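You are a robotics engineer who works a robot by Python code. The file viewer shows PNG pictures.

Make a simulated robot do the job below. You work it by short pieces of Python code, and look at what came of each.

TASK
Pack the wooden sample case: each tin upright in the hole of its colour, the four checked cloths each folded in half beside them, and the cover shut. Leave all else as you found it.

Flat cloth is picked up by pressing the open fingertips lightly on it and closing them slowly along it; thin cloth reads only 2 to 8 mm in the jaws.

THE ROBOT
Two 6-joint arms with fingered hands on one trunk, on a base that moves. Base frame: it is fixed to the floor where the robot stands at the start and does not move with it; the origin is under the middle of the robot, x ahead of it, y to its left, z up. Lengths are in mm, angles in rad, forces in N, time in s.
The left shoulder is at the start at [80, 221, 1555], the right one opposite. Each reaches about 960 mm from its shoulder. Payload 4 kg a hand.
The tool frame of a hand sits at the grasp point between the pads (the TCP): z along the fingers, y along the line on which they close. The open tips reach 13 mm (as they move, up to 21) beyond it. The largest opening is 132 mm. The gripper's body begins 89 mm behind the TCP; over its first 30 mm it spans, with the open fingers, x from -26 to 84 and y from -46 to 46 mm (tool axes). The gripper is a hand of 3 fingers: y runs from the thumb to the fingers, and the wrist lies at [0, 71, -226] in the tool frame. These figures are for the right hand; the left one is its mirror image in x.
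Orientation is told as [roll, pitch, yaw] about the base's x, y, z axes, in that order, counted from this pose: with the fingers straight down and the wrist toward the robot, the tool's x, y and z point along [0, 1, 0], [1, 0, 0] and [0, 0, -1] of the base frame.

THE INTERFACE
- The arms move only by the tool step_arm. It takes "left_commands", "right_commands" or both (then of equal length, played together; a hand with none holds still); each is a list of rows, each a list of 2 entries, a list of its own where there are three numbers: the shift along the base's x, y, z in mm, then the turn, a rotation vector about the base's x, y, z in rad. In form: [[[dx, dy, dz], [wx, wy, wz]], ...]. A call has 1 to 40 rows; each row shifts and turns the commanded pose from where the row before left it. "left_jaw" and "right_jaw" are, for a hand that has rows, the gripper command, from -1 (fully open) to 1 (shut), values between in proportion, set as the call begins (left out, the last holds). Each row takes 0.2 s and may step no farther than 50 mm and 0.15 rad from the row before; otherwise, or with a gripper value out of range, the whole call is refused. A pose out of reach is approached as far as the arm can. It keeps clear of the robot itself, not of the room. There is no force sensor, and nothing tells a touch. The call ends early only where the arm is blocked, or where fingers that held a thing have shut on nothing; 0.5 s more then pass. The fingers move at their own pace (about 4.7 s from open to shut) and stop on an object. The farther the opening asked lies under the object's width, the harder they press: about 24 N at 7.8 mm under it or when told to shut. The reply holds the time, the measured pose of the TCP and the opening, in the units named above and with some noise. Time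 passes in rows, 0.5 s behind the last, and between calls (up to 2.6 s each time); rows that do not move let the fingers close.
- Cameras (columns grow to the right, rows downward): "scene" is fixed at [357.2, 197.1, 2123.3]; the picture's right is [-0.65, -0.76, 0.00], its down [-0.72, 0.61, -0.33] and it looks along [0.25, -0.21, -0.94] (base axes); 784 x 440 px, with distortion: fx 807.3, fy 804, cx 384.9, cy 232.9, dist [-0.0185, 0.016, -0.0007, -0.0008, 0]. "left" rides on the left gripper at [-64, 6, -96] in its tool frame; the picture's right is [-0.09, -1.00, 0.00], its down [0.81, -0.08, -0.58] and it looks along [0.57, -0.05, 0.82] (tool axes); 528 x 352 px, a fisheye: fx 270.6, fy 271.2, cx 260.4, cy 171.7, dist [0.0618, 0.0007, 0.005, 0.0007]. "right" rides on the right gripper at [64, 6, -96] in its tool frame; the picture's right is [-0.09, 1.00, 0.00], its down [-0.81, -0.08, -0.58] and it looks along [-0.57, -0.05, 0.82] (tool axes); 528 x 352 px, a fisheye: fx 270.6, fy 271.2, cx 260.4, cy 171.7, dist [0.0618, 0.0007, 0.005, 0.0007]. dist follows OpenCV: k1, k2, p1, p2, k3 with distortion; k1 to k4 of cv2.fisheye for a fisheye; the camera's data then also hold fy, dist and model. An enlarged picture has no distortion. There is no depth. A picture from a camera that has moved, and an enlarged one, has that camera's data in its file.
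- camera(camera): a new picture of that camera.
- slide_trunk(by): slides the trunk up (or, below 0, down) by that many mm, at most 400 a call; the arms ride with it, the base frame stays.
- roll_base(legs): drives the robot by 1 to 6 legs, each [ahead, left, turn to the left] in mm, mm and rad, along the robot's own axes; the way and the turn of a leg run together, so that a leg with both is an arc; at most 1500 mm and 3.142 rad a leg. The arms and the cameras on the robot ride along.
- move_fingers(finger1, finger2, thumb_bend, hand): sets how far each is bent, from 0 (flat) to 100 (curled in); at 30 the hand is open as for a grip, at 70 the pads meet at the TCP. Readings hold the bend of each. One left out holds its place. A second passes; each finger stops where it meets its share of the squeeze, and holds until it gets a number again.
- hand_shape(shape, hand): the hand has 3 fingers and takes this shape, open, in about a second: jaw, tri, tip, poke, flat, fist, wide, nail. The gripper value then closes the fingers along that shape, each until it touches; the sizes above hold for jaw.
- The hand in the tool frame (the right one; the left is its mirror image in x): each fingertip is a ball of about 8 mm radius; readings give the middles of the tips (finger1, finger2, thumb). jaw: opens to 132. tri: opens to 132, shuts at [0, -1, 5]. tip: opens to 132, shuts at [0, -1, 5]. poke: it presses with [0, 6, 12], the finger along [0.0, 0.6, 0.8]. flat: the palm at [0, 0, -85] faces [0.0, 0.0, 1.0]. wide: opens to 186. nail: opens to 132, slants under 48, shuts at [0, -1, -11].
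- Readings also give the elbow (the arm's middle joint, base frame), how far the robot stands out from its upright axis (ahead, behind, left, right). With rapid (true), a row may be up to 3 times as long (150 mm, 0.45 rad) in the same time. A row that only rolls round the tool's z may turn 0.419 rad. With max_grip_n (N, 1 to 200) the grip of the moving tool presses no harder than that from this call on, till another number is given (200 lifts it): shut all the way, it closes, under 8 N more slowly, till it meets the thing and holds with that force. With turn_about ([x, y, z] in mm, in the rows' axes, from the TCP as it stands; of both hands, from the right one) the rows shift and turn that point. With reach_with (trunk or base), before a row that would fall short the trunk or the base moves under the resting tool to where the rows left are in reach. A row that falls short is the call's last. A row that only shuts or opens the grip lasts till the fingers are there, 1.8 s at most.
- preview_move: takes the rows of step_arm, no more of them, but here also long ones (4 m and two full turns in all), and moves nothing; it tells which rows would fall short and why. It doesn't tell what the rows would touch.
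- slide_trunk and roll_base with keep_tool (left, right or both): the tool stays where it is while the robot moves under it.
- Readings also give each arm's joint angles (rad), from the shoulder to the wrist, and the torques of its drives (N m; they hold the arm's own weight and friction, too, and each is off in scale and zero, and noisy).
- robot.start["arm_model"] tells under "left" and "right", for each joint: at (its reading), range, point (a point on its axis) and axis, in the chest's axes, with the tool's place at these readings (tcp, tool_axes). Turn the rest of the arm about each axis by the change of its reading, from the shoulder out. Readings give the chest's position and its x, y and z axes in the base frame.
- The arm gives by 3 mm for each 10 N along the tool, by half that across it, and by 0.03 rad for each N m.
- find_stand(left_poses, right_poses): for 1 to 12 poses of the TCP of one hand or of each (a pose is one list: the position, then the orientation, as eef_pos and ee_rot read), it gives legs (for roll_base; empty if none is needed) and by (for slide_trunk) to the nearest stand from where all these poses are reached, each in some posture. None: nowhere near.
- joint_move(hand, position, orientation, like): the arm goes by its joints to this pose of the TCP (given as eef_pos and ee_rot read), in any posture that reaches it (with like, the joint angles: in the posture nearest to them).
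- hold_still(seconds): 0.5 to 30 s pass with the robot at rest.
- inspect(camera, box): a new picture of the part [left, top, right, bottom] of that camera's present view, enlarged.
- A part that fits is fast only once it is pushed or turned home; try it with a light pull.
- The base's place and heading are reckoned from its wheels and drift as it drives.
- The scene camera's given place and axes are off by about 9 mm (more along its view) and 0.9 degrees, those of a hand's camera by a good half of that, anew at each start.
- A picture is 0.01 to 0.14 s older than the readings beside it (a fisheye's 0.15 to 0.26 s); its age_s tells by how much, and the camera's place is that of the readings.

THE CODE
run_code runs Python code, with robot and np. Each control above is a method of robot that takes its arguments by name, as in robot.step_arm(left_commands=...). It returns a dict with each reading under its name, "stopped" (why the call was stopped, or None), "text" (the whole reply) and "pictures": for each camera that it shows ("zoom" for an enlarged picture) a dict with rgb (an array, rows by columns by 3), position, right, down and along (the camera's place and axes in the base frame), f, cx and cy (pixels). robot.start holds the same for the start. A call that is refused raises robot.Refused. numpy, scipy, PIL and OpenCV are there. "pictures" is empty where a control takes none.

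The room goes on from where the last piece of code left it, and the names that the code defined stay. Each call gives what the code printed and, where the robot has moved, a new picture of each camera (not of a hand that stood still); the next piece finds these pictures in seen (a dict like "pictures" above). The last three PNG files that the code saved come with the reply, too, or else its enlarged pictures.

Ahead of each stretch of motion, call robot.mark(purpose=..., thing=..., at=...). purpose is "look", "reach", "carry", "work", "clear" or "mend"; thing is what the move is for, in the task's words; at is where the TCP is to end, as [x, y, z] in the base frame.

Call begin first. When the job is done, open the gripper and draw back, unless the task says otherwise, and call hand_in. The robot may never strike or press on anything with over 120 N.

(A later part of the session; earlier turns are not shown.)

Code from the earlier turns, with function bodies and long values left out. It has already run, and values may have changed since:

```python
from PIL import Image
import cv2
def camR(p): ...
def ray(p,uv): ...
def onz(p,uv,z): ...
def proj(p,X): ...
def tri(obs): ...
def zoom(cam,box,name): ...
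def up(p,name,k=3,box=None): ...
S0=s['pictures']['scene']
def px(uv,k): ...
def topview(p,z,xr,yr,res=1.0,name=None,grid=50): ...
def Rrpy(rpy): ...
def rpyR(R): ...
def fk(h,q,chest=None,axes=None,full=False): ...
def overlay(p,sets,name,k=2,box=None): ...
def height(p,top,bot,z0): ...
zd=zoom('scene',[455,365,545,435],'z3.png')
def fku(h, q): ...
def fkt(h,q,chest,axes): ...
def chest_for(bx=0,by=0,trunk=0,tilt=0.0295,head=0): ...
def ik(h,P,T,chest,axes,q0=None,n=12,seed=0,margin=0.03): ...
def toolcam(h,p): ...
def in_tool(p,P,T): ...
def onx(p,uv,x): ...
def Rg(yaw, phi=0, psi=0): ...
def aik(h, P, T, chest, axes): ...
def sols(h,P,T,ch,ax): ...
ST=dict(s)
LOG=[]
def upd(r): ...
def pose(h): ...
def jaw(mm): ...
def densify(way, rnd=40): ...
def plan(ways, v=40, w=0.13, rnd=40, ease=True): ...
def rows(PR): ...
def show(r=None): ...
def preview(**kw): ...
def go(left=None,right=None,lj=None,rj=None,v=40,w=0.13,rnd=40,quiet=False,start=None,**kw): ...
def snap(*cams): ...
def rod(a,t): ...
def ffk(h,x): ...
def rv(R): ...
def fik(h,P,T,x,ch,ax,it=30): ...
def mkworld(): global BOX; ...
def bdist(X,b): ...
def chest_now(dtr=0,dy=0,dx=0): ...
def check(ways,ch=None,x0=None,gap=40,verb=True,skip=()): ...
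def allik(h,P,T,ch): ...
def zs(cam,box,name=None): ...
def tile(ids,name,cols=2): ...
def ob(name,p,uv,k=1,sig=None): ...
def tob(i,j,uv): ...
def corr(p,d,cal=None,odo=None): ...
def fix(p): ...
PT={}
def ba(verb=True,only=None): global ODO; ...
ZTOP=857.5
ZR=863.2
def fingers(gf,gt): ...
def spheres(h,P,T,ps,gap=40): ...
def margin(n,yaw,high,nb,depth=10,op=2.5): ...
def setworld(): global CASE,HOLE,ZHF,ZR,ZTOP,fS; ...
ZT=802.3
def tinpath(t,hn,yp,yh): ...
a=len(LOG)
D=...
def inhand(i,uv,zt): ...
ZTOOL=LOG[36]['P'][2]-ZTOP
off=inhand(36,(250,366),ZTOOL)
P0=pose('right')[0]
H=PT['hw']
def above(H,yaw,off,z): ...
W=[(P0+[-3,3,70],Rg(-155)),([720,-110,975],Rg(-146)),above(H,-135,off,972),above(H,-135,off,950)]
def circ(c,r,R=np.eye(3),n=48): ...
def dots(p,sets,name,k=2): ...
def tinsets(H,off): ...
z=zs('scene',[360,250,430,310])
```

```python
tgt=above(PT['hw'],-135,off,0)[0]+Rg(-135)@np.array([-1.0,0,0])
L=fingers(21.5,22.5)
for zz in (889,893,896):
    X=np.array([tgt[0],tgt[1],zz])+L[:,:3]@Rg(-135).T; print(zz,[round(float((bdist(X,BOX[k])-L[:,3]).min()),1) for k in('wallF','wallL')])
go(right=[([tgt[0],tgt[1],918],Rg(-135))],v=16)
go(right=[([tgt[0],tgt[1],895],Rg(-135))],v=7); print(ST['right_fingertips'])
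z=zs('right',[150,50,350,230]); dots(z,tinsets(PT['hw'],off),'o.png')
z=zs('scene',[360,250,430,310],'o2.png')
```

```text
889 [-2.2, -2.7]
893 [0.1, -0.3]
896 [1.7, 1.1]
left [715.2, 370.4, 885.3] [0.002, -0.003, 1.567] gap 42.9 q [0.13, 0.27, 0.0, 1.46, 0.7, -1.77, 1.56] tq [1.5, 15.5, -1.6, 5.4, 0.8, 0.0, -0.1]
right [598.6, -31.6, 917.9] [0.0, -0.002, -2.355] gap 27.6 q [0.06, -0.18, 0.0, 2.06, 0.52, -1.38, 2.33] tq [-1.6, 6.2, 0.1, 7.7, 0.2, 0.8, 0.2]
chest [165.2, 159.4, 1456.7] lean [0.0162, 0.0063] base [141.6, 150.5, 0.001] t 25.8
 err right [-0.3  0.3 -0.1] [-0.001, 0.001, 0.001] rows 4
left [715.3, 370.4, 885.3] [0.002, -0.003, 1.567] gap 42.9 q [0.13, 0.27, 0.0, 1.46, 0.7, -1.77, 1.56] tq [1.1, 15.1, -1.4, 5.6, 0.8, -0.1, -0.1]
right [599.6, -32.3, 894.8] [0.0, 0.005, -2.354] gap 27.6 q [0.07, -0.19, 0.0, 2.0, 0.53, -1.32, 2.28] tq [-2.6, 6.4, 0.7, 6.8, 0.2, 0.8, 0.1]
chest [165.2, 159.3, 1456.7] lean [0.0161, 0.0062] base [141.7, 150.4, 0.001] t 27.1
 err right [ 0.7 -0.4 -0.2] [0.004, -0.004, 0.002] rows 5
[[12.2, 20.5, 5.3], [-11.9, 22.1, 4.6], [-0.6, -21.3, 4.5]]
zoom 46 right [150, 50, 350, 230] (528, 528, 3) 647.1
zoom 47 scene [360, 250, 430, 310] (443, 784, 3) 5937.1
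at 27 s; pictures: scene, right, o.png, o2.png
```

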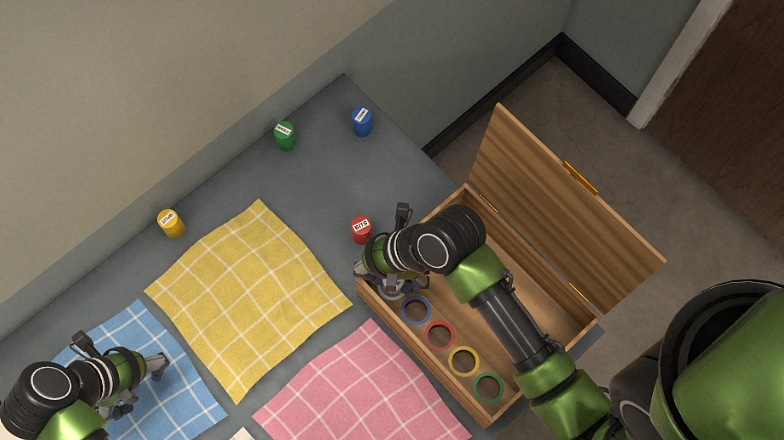

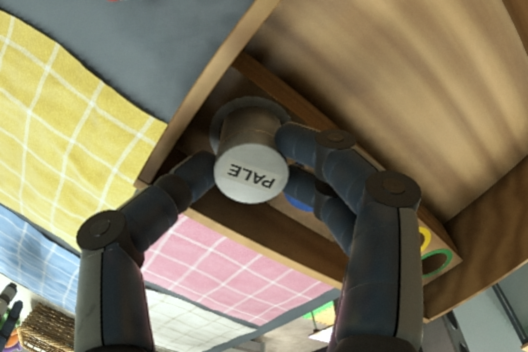

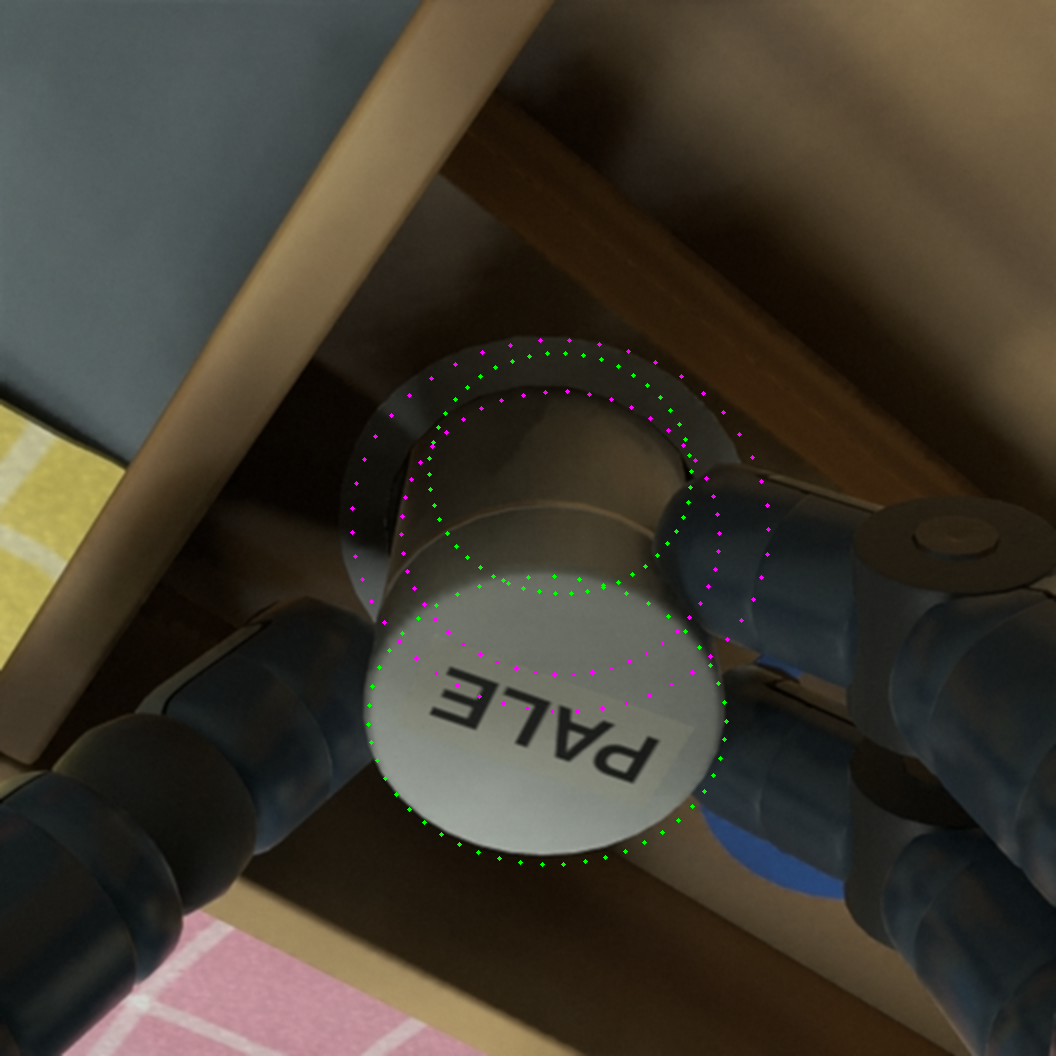

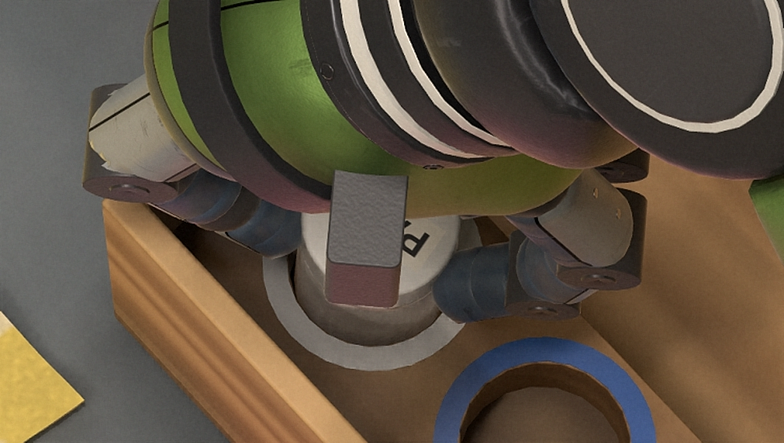

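```python
robot.mark(purpose='clear',thing='white tin',at=[599,-32,925])
r=upd(robot.move_fingers(finger1=57,finger2=57,hand='right')); print(ST['right_fingertips'],ST['right_bend'],ST['right_finger_gap'])
P0,T0=pose('right')
go(right=[(P0+[0,0,30],T0)],v=20,quiet=True); zs('right',[150,50,350,230],'z1.png')
t=PT['tb']; ZG=ZTOP-9+4.5
W=[(P0+[10,-5,60],Rg(-138)),([760,-130,955],Rg(-155)),([t[0]-2,t[1],925],Rg(-172)),([t[0],t[1],900],Rg(-172))]
check({'right':[pose('right')]+W+[([t[0],t[1],ZG],Rg(-172))]},gap=56)
robot.mark(purpose='reach',thing='blue tin',at=[float(t[0]),float(t[1]),float(ZG)])
go(right=W,rj=54,rnd=30); z=zs('right',[170,50,350,230]); dots(z,[(circ(t,16.9),(255,0,255))],'o.png',1)
z=zs('scene',[360,250,430,310],'z2.png')
```

```text
[[12.0, 31.4, 5.4], [-12.2, 31.1, 5.5], [0.3, -21.3, 3.3]] [56.0, 56.0, 61.0] 38.6
zoom 48 right [150, 50, 350, 230] (528, 528, 3) 647.1
right n 12 ikerr 0.0 margin(j,row) (0.32, 6, 10) step 0.18 end [0.24, 0.6, 0.83, 0.35, -0.79, 2.6] {'wallF': (13, 48, 0), 'wallL': (13, 48, 0), 'table': (38, 18, 12)}
left [714.1, 370.6, 885.6] [0.002, -0.002, 1.567] gap 42.9 q [0.13, 0.26, 0.0, 1.47, 0.7, -1.77, 1.56] tq [1.0, 15.5, -1.7, 5.1, 0.8, 0.1, -0.1]
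right [869.7, -191.4, 900.5] [0.003, -0.002, -3.009] gap 53.7 q [0.24, 0.56, 0.0, 1.05, 0.3, -0.95, 2.68] tq [-2.9, 20.6, 0.4, 7.2, -0.2, 0.9, 0.0]
chest [166.2, 158.8, 1456.7] lean [0.0172, 0.006] base [141.1, 150.3, 0.001] t 31.8
 err right [-1.6 -1.1  0.5] [-0.003, 0.002, -0.007] rows 10
zoom 49 right [170, 50, 350, 230] (528, 528, 3) 725.9
zoom 50 scene [360, 250, 430, 310] (443, 784, 3) 5937.1
at 32 s; pictures: scene, right, z1.png, o.png, z2.png
```

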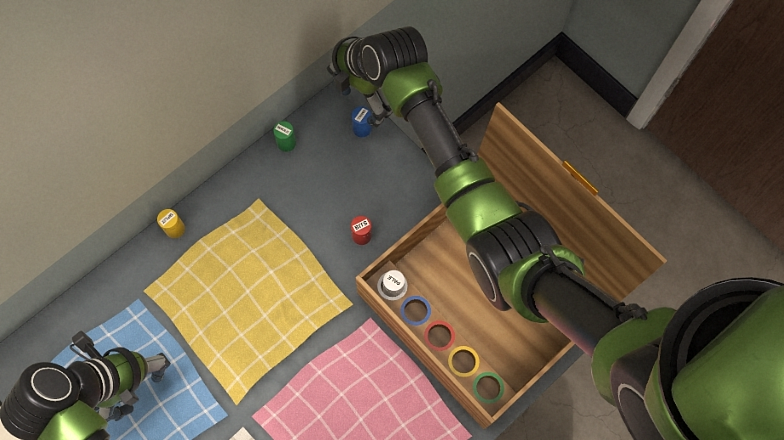

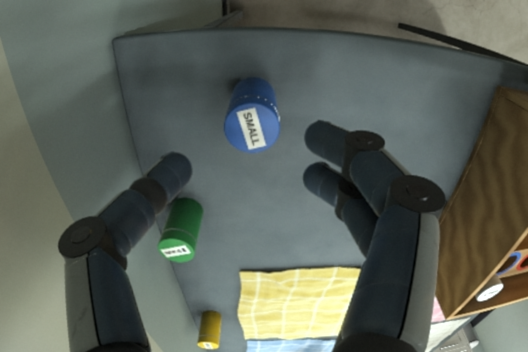

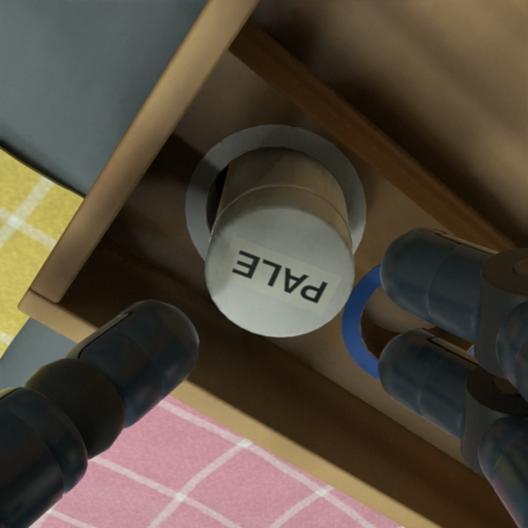

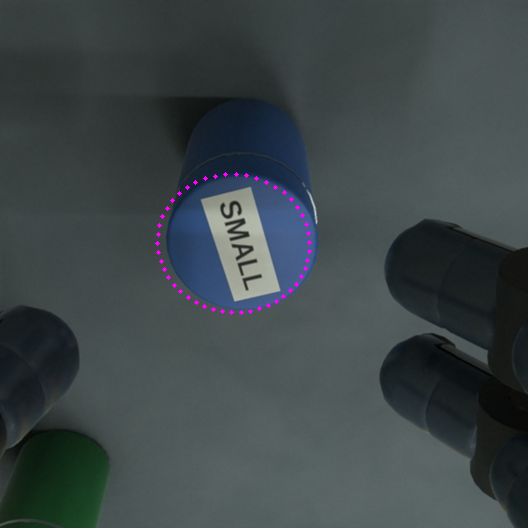

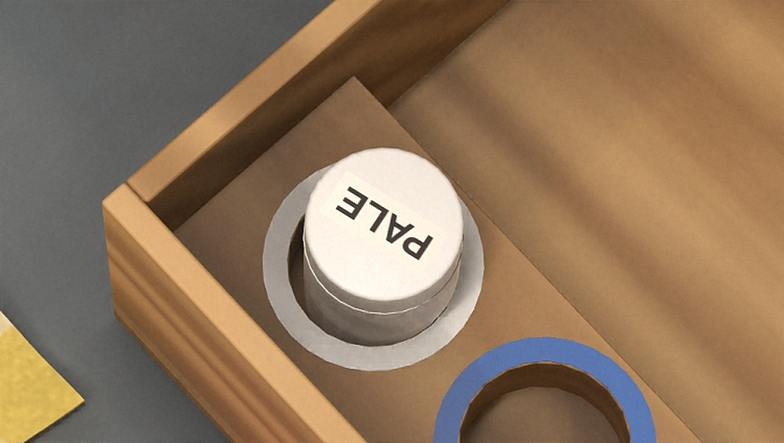

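```python
print('white top seated',tri([(fix(LOG[48]),(279,276)),(fix(LOG[50]),(384,223))]))
t=0.5*(onz(fix(LOG[49]),(241,246),ZTOP)+PT['tb']); print(t)
def grab(t,yaw):
    go(right=[([t[0],t[1],ZG],Rg(yaw))],v=22,quiet=True)
    r=upd(robot.step_arm(right_commands=[[[0,0,0],[0,0,0]]],right_jaw=1,max_grip_n=10)); show(r); print(ST['right_fingertips'])
    return zs('right',[200,90,310,215],'z1.png')
z=grab(t,-172)
assert 24<ST['right_finger_gap']<33
P0=pose('right')[0]; off=np.array([0.,1.,P0[2]-ZTOP]); H=PT['hb']
W=[(P0+[-3,3,60],Rg(-172)),([720,-120,975],Rg(-161)),above(H,-150,off,970),above(H,-150,off,935)]
check({'right':[pose('right')]+W},gap=29)
robot.mark(purpose='carry',thing='blue tin',at=[float(H[0]),float(H[1]),892])
go(right=W,rnd=30)
z=zs('right',[195,60,315,210]); dots(z,tinsets(H,off),'o.png')
z=zs('scene',[383,275,453,335]); dots(z,tinsets(H,off),'o2.png')
```

```text
white top seated (array([598.34, -33.92, 897.11]), [0.7, 0.7])
[ 870.44 -190.47  857.39]
left [715.0, 370.4, 885.4] [0.002, -0.003, 1.567] gap 42.9 q [0.13, 0.27, 0.0, 1.46, 0.7, -1.77, 1.56] tq [0.7, 14.6, -1.6, 5.8, 0.9, 0.0, -0.1]
right [871.7, -190.7, 852.4] [0.0, 0.002, -2.998] gap 27.0 q [0.24, 0.6, 0.0, 0.84, 0.36, -0.79, 2.6] tq [-1.6, 21.1, 0.8, 8.3, -0.1, 0.8, 0.1]
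chest [166.8, 158.8, 1456.7] lean [0.0175, 0.0059] base [141.3, 150.4, 0.001] t 35.7
[[11.4, 20.8, 5.4], [-11.8, 21.7, 5.7], [0.0, -21.4, 4.0]]
zoom 51 right [200, 90, 310, 215] (528, 528, 3) 1108.9
right n 13 ikerr 0.1 margin(j,row) (0.27, 3, 12) step 0.20 end [0.03, -0.36, 2.25, 0.37, -1.27, 2.59] {'wallL': (29, 48, 13), 'table': (38, 18, 0)}
left [715.5, 370.4, 885.2] [0.002, -0.003, 1.567] gap 42.9 q [0.13, 0.27, 0.0, 1.46, 0.7, -1.77, 1.56] tq [1.3, 15.5, -1.3, 5.2, 0.8, -0.1, -0.1]
right [545.0, -34.1, 934.4] [-0.004, 0.0, -2.618] gap 26.7 q [0.03, -0.35, 0.0, 2.24, 0.37, -1.28, 2.59] tq [-2.0, 4.6, -0.4, 7.1, -0.0, 0.8, 0.1]
chest [164.9, 159.5, 1456.6] lean [0.0157, 0.0063] base [146.1, 149.8, 0.002] t 39.6
 err right [ 0.4  1.  -0.6] [0.003, 0.002, -0.0] rows 13
zoom 52 right [195, 60, 315, 210] (528, 528, 3) 904.4
zoom 53 scene [383, 275, 453, 335] (443, 784, 3) 5937.1
at 40 s; pictures: scene, right, z1.png, o.png, o2.png
```

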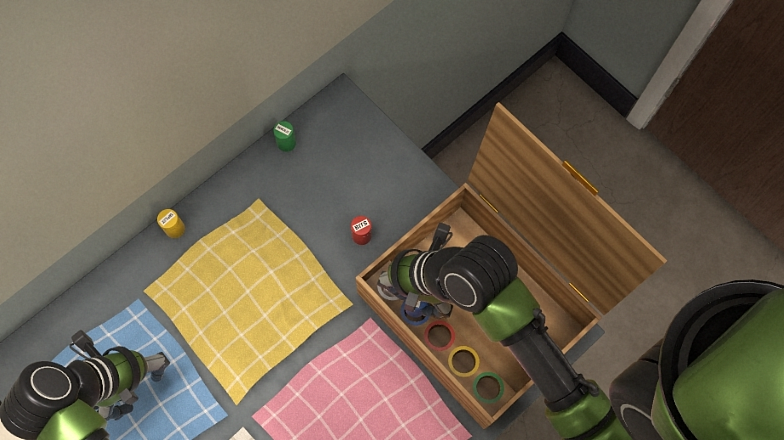

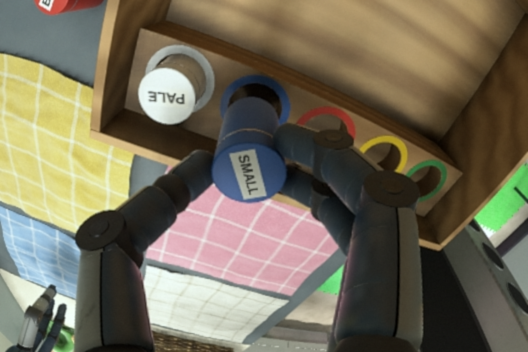

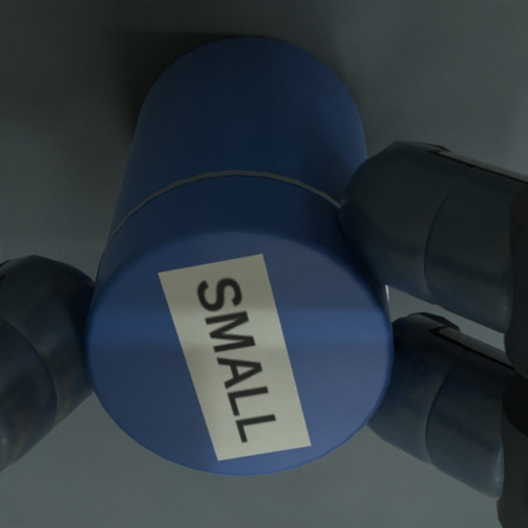

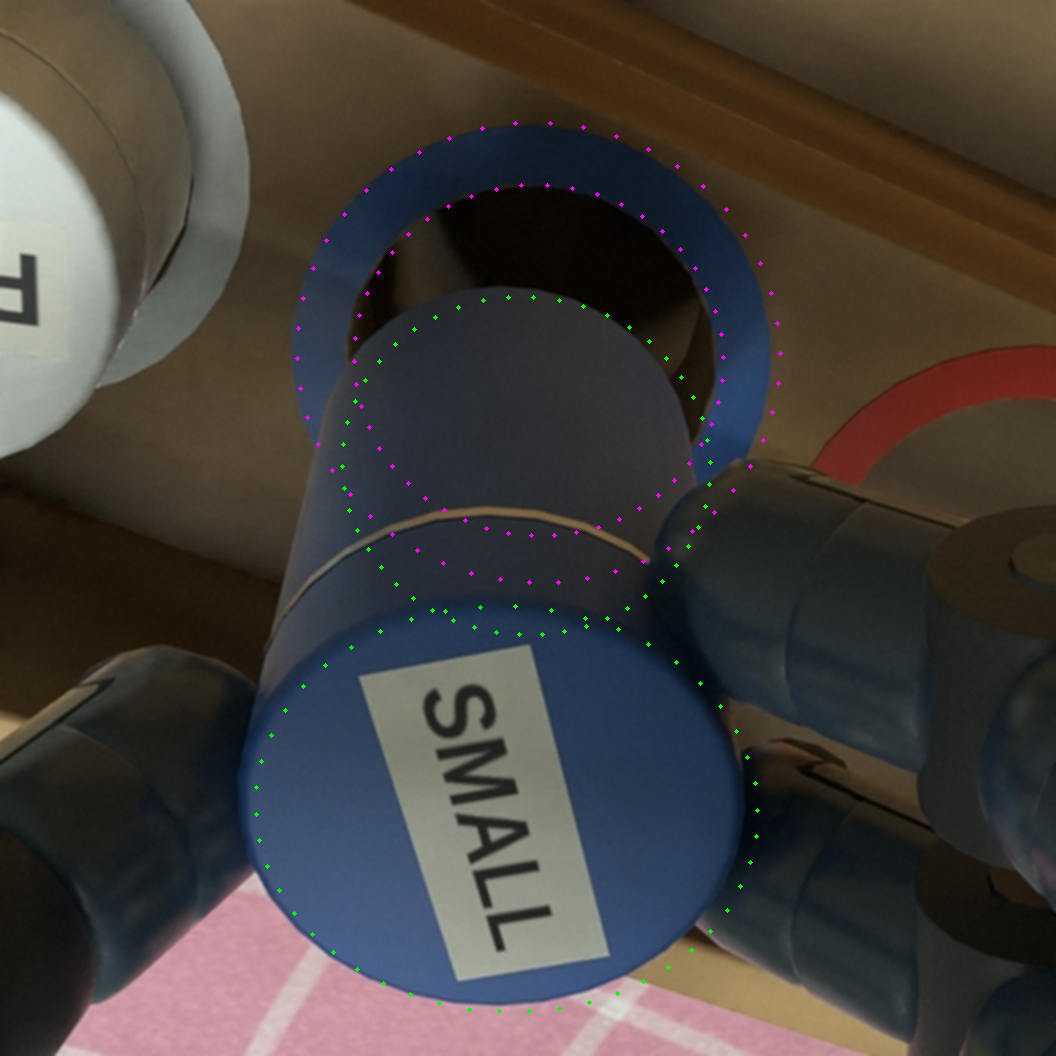

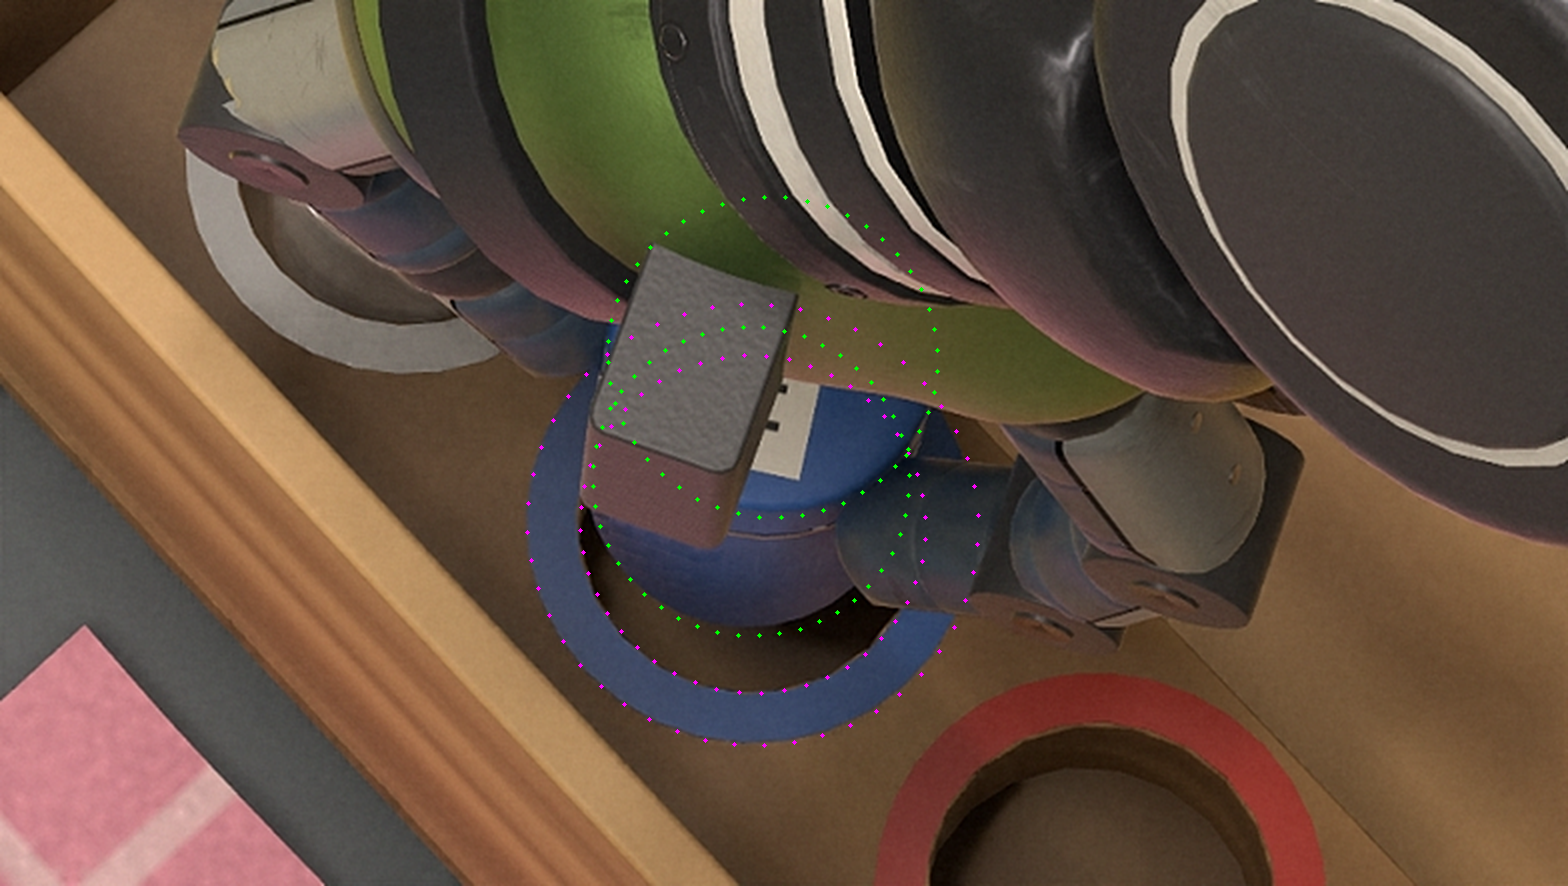

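```python
def insert(H,yaw,off,d,z):
    tgt=above(H,yaw,off,0)[0]+Rg(yaw)@np.array([d[0],d[1],0])
    go(right=[([tgt[0],tgt[1],918],Rg(yaw))],v=12,quiet=True)
    r=go(right=[([tgt[0],tgt[1],z],Rg(yaw))],v=7); print(ST['right_fingertips'])
    return r
r=insert(H,-150,off,(-0.9,0.6),893)
z=zs('right',[150,50,350,230],'z1.png')
```

```text
left [715.6, 370.4, 885.4] [0.002, -0.003, 1.567] gap 42.9 q [0.13, 0.27, 0.0, 1.46, 0.7, -1.76, 1.56] tq [0.9, 15.3, -1.0, 5.9, 0.8, 0.0, -0.2]
right [543.8, -34.5, 893.3] [-0.003, -0.004, -2.618] gap 26.7 q [0.03, -0.37, 0.0, 2.13, 0.38, -1.16, 2.55] tq [-1.4, 3.7, -0.4, 7.4, 0.1, 1.0, 0.2]
chest [164.7, 159.5, 1456.6] lean [0.0155, 0.0063] base [146.2, 149.8, 0.002] t 42.3
 err right [0.2 0.1 0.3] [0.001, 0.005, -0.0] rows 5
[[11.4, 20.8, 5.4], [-11.5, 20.6, 5.0], [0.0, -21.4, 4.0]]
zoom 54 right [150, 50, 350, 230] (528, 528, 3) 647.1
at 42 s; pictures: scene, right, z1.png
```

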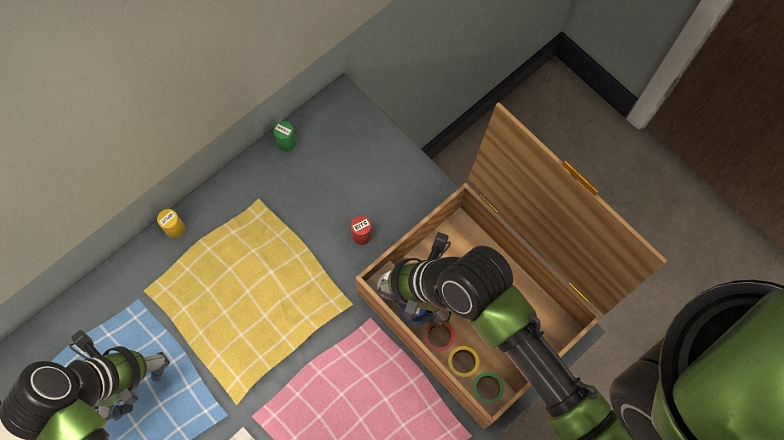

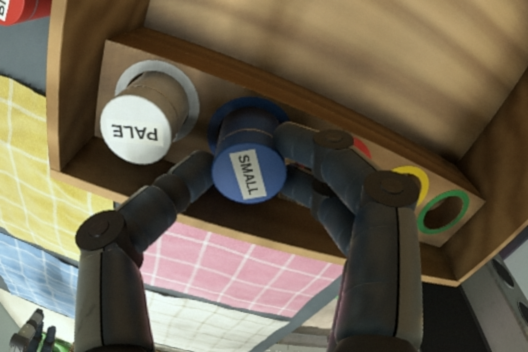

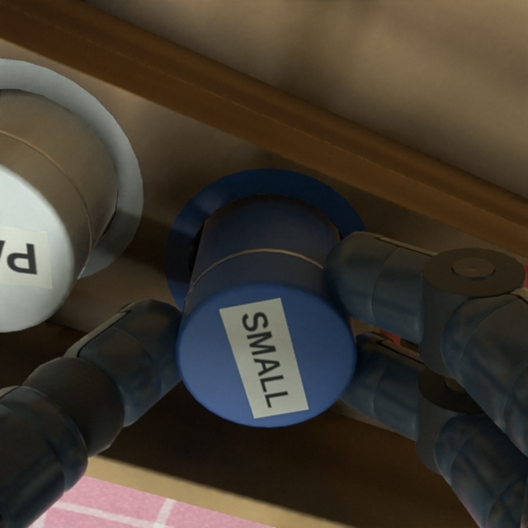

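```python
def release(name):
    P0,T0=pose('right'); robot.mark(purpose='clear',thing=name,at=[float(P0[0]),float(P0[1]),float(P0[2]+30)])
    r=upd(robot.move_fingers(finger1=57,finger2=57,hand='right')); print(ST['right_fingertips'],ST['right_finger_gap'])
    zs('right',[150,50,350,230],'z0.png')
    go(right=[(P0+[0,0,28],T0)],v=20,quiet=True); return P0
P0=release('blue tin')
t=PT['tr']
W=[(P0+[15,-3,52],Rg(-147)),([t[0]-5,t[1],945],Rg(-125)),([t[0],t[1],905],Rg(-125))]
check({'right':[pose('right')]+W+[([t[0],t[1],ZG],Rg(-125))]},gap=54)
robot.mark(purpose='reach',thing='red tin',at=[float(t[0]),float(t[1]),float(ZG)])
go(right=W,rj=52,rnd=30); z=zs('right',[170,50,350,230]); dots(z,[(circ(t,16.9),(255,0,255))],'o.png',1)
```

```text
[[11.7, 30.2, 4.8], [-12.3, 29.8, 6.1], [0.0, -21.4, 4.0]] 38.4
zoom 55 right [150, 50, 350, 230] (528, 528, 3) 647.1
right n 8 ikerr 0.0 margin(j,row) (0.34, 3, 1) step 0.14 end [0.13, 0.15, 1.51, 0.63, -1.33, 2.0] {'wallF': (16, 39, 8), 'wallL': (15, 48, 0), 'table': (38, 18, 8)}
left [714.8, 370.3, 885.4] [0.002, -0.003, 1.567] gap 42.9 q [0.13, 0.27, 0.0, 1.46, 0.7, -1.77, 1.56] tq [0.9, 14.7, -1.9, 5.3, 0.8, -0.0, -0.1]
right [712.4, -60.8, 904.4] [0.003, 0.004, -2.183] gap 51.6 q [0.13, 0.15, 0.0, 1.67, 0.62, -1.44, 2.09] tq [-2.3, 14.0, -0.2, 7.8, 0.2, 0.6, 0.3]
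chest [166.0, 159.0, 1456.7] lean [0.017, 0.0061] base [142.7, 148.1, 0.003] t 46.8
 err right [-0.9  0.4 -0.6] [0.002, -0.005, -0.001] rows 7
zoom 56 right [170, 50, 350, 230] (528, 528, 3) 725.9
at 47 s; pictures: scene, right, z0.png, o.png
```

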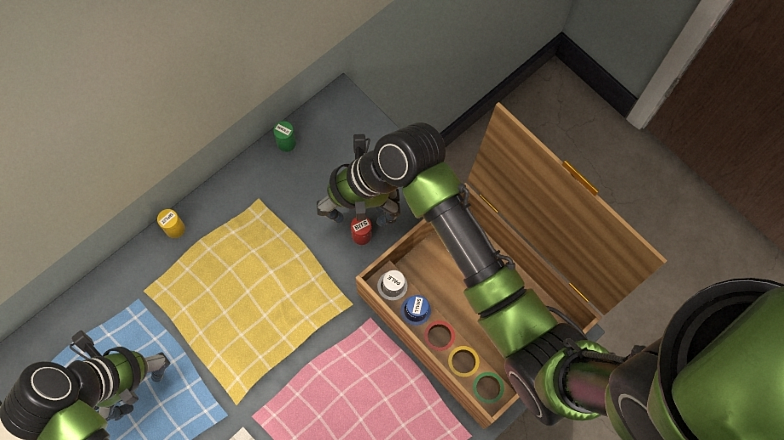

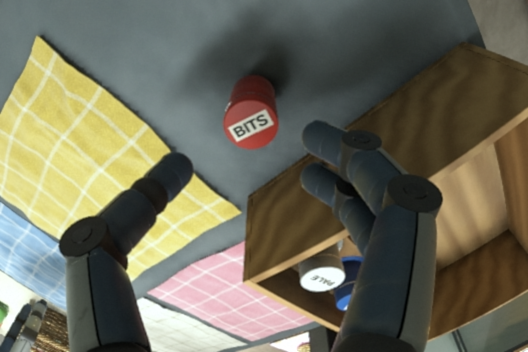

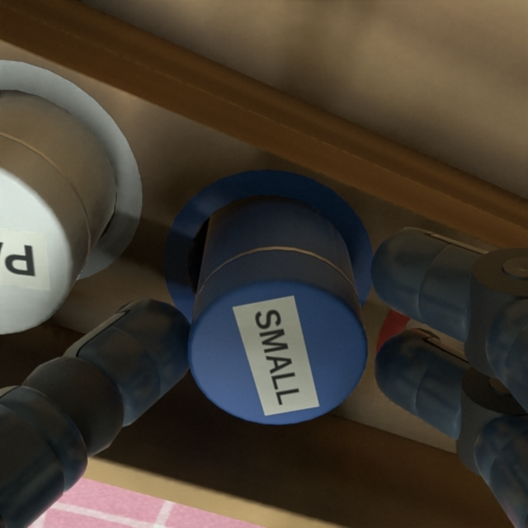

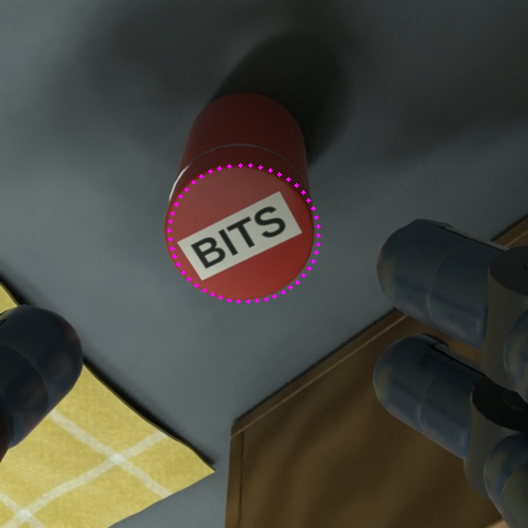

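```python
t=0.5*(onz(fix(LOG[56]),(240,235),ZTOP)+PT['tr']); print(t)
z=grab(t,-125)
assert 24<ST['right_finger_gap']<33
P0=pose('right')[0]; off=np.array([0.8,0.4,P0[2]-ZTOP]); H=PT['hr']
W=[(P0+[0,0,80],Rg(-125)),([660,-55,975],Rg(-132)),above(H,-150,off,968),above(H,-150,off,935)]
check({'right':[pose('right')]+W},gap=29)
robot.mark(purpose='carry',thing='red tin',at=[float(H[0]),float(H[1]),892])
go(right=W,rnd=25)
z=zs('right',[195,60,315,210]); dots(z,tinsets(H,off),'o.png')
z=zs('scene',[405,300,475,360]); dots(z,tinsets(H,off),'o2.png')
```

```text
[713.73 -61.02 857.39]
left [714.8, 370.4, 885.4] [0.002, -0.003, 1.567] gap 42.9 q [0.13, 0.27, 0.0, 1.46, 0.7, -1.77, 1.56] tq [0.9, 14.6, -1.6, 5.4, 0.8, -0.0, -0.1]
right [713.7, -61.3, 853.7] [-0.005, 0.004, -2.183] gap 25.7 q [0.13, 0.15, 0.0, 1.52, 0.64, -1.33, 2.0] tq [-1.8, 13.2, 0.2, 7.8, 0.0, 0.5, 0.2]
chest [166.0, 159.0, 1456.7] lean [0.017, 0.0061] base [142.7, 148.2, 0.003] t 50.1
[[11.7, 19.0, 4.8], [-12.4, 21.3, 6.4], [0.5, -22.2, 4.1]]
zoom 57 right [200, 90, 310, 215] (528, 528, 3) 1108.9
right n 10 ikerr 0.0 margin(j,row) (0.16, 3, 9) step 0.15 end [0.05, -0.52, 2.35, 0.39, -1.22, 2.55] {'wallF': (20, 39, 0), 'wallL': (29, 48, 10), 'table': (39, 18, 0)}
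left [715.9, 370.4, 885.3] [0.002, -0.003, 1.567] gap 42.9 q [0.13, 0.27, 0.0, 1.45, 0.7, -1.76, 1.56] tq [1.1, 15.5, -1.8, 5.7, 0.8, 0.0, -0.1]
right [490.0, -36.2, 935.5] [0.002, -0.002, -2.616] gap 25.2 q [0.04, -0.51, 0.0, 2.35, 0.38, -1.23, 2.56] tq [-2.1, 1.2, 0.4, 7.2, 0.2, 0.9, 0.1]
chest [164.3, 159.6, 1456.6] lean [0.0151, 0.0064] base [142.0, 150.0, 0.005] t 53.2
 err right [1.  1.6 0.5] [-0.003, 0.001, 0.002] rows 10
zoom 58 right [195, 60, 315, 210] (528, 528, 3) 904.4
zoom 59 scene [405, 300, 475, 360] (443, 784, 3) 5928.7
at 53 s; pictures: scene, right, z1.png, o.png, o2.png
```

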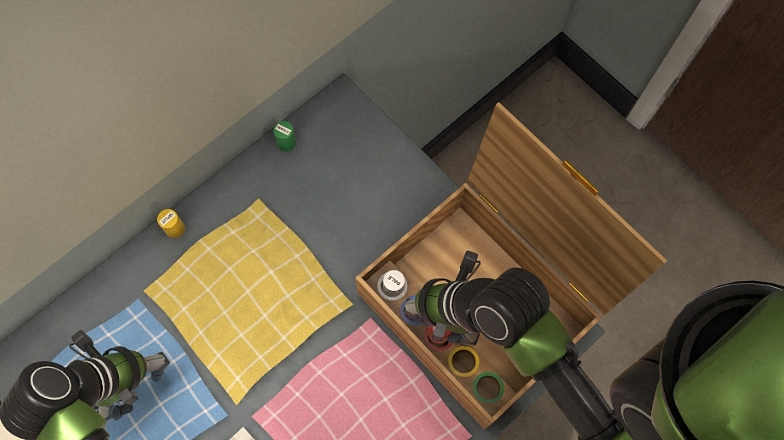

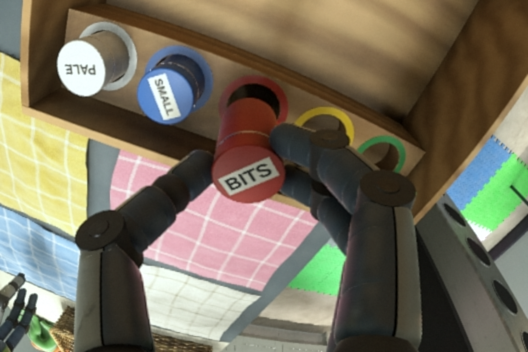

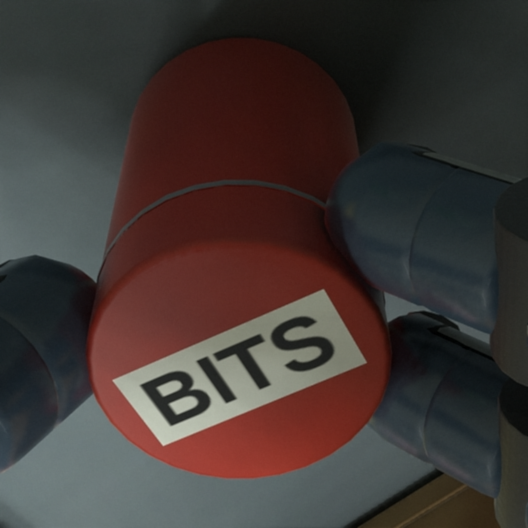

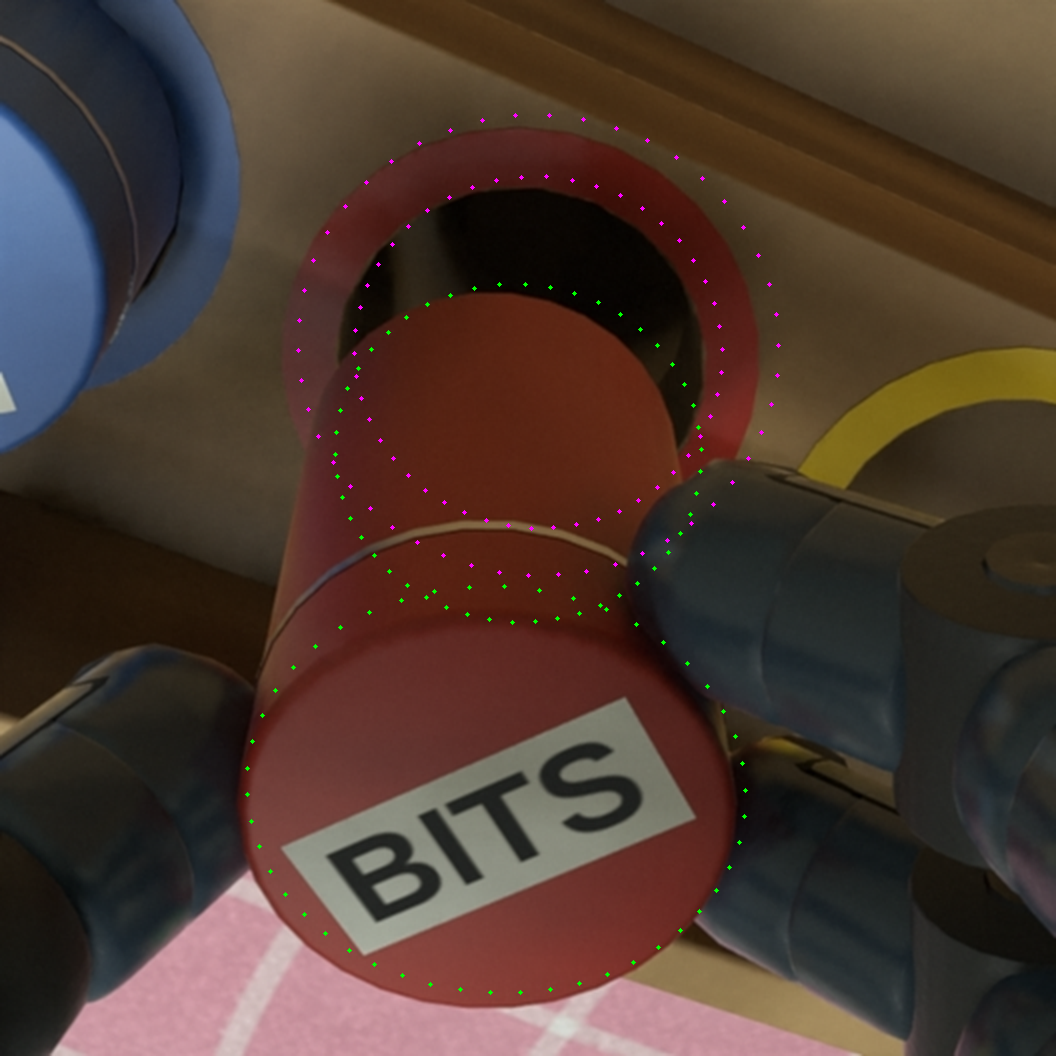

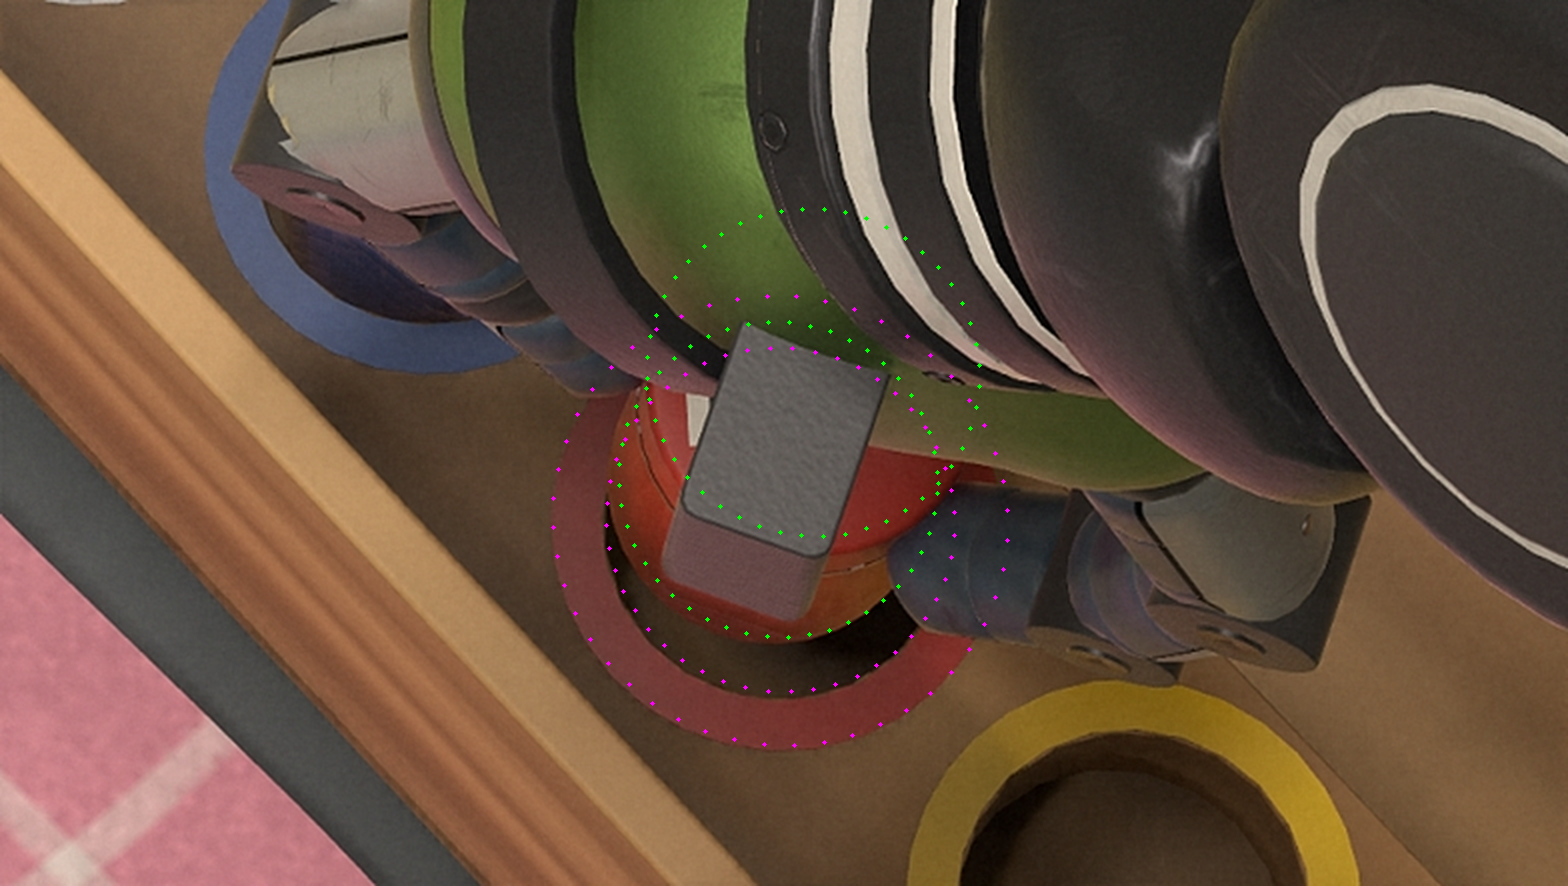

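```python
r=insert(H,-150,off,(0,0.4),894)
assert abs(pose('right')[0][2]-894)<1.5
P0=release('red tin')
fS=fix(S0)
print('table back edge',[onz(fS,px(uv,2),ZT) for uv in [(688,147),(500,294),(300,450),(0,685)]])
print('edge zoom28',[onz(fix(LOG[28]),uv,ZT) for uv in [(2,108),(330,520)]], 'zoom17',[onz(fix(LOG[17]),uv,ZT) for uv in [(262,2),(224,520)]])
print('skirting floor',[onz(fix(LOG[3]),px(uv,2),0) for uv in [(648,186),(450,95),(310,36)]],[onz(fS,px(uv,2),0) for uv in [(1122,88),(862,318)]])
z=zs('scene',[120,160,240,260],'z1.png'); z=zs('scene',[250,50,370,160],'z2.png')
```

```text
left [716.0, 370.4, 885.3] [0.002, -0.003, 1.567] gap 42.9 q [0.13, 0.27, 0.0, 1.45, 0.7, -1.76, 1.56] tq [0.8, 15.0, -1.1, 5.0, 0.9, 0.0, -0.1]
right [488.7, -37.5, 893.9] [0.002, -0.002, -2.616] gap 25.2 q [0.05, -0.53, 0.0, 2.23, 0.4, -1.11, 2.5] tq [-3.1, 1.3, 0.4, 7.6, 0.1, 0.9, 0.2]
chest [164.2, 159.6, 1456.6] lean [0.015, 0.0064] base [142.1, 150.0, 0.005] t 55.6
 err right [ 0.1  0.5 -0.1] [-0.003, 0.001, 0.002] rows 5
[[11.7, 19.0, 4.8], [-12.4, 21.3, 6.4], [0.0, -23.0, 4.4]]
[[12.0, 30.2, 4.8], [-12.3, 30.5, 4.7], [0.0, -23.0, 4.4]] 39.0
zoom 60 right [150, 50, 350, 230] (528, 528, 3) 647.1
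table back edge [array([ 981.73, -236.02,  802.3 ]), array([972.39, -12.41, 802.3 ]), array([963.53, 210.11, 802.3 ]), array([950.66, 518.99, 802.3 ])]
edge zoom28 [array([967.38,  43.89, 802.3 ]), array([944.66, 469.36, 802.3 ])] zoom17 [array([ 977.8 , -119.85,  802.3 ]), array([969.16,  93.72, 802.3 ])]
skirting floor [array([ 1006.91, -1013.89,     0.  ]), array([ 982.17, -513.23,    0.  ]), array([ 977.65, -205.26,    0.  ])] [array([ 1024.98, -1066.08,     0.  ]), array([ 987.54, -514.34,    0.  ])]
zoom 61 scene [120, 160, 240, 260] (443, 784, 3) 3561.3
zoom 62 scene [250, 50, 370, 160] (443, 784, 3) 3236.7
at 58 s; pictures: scene, right, z0.png, z1.png, z2.png
```

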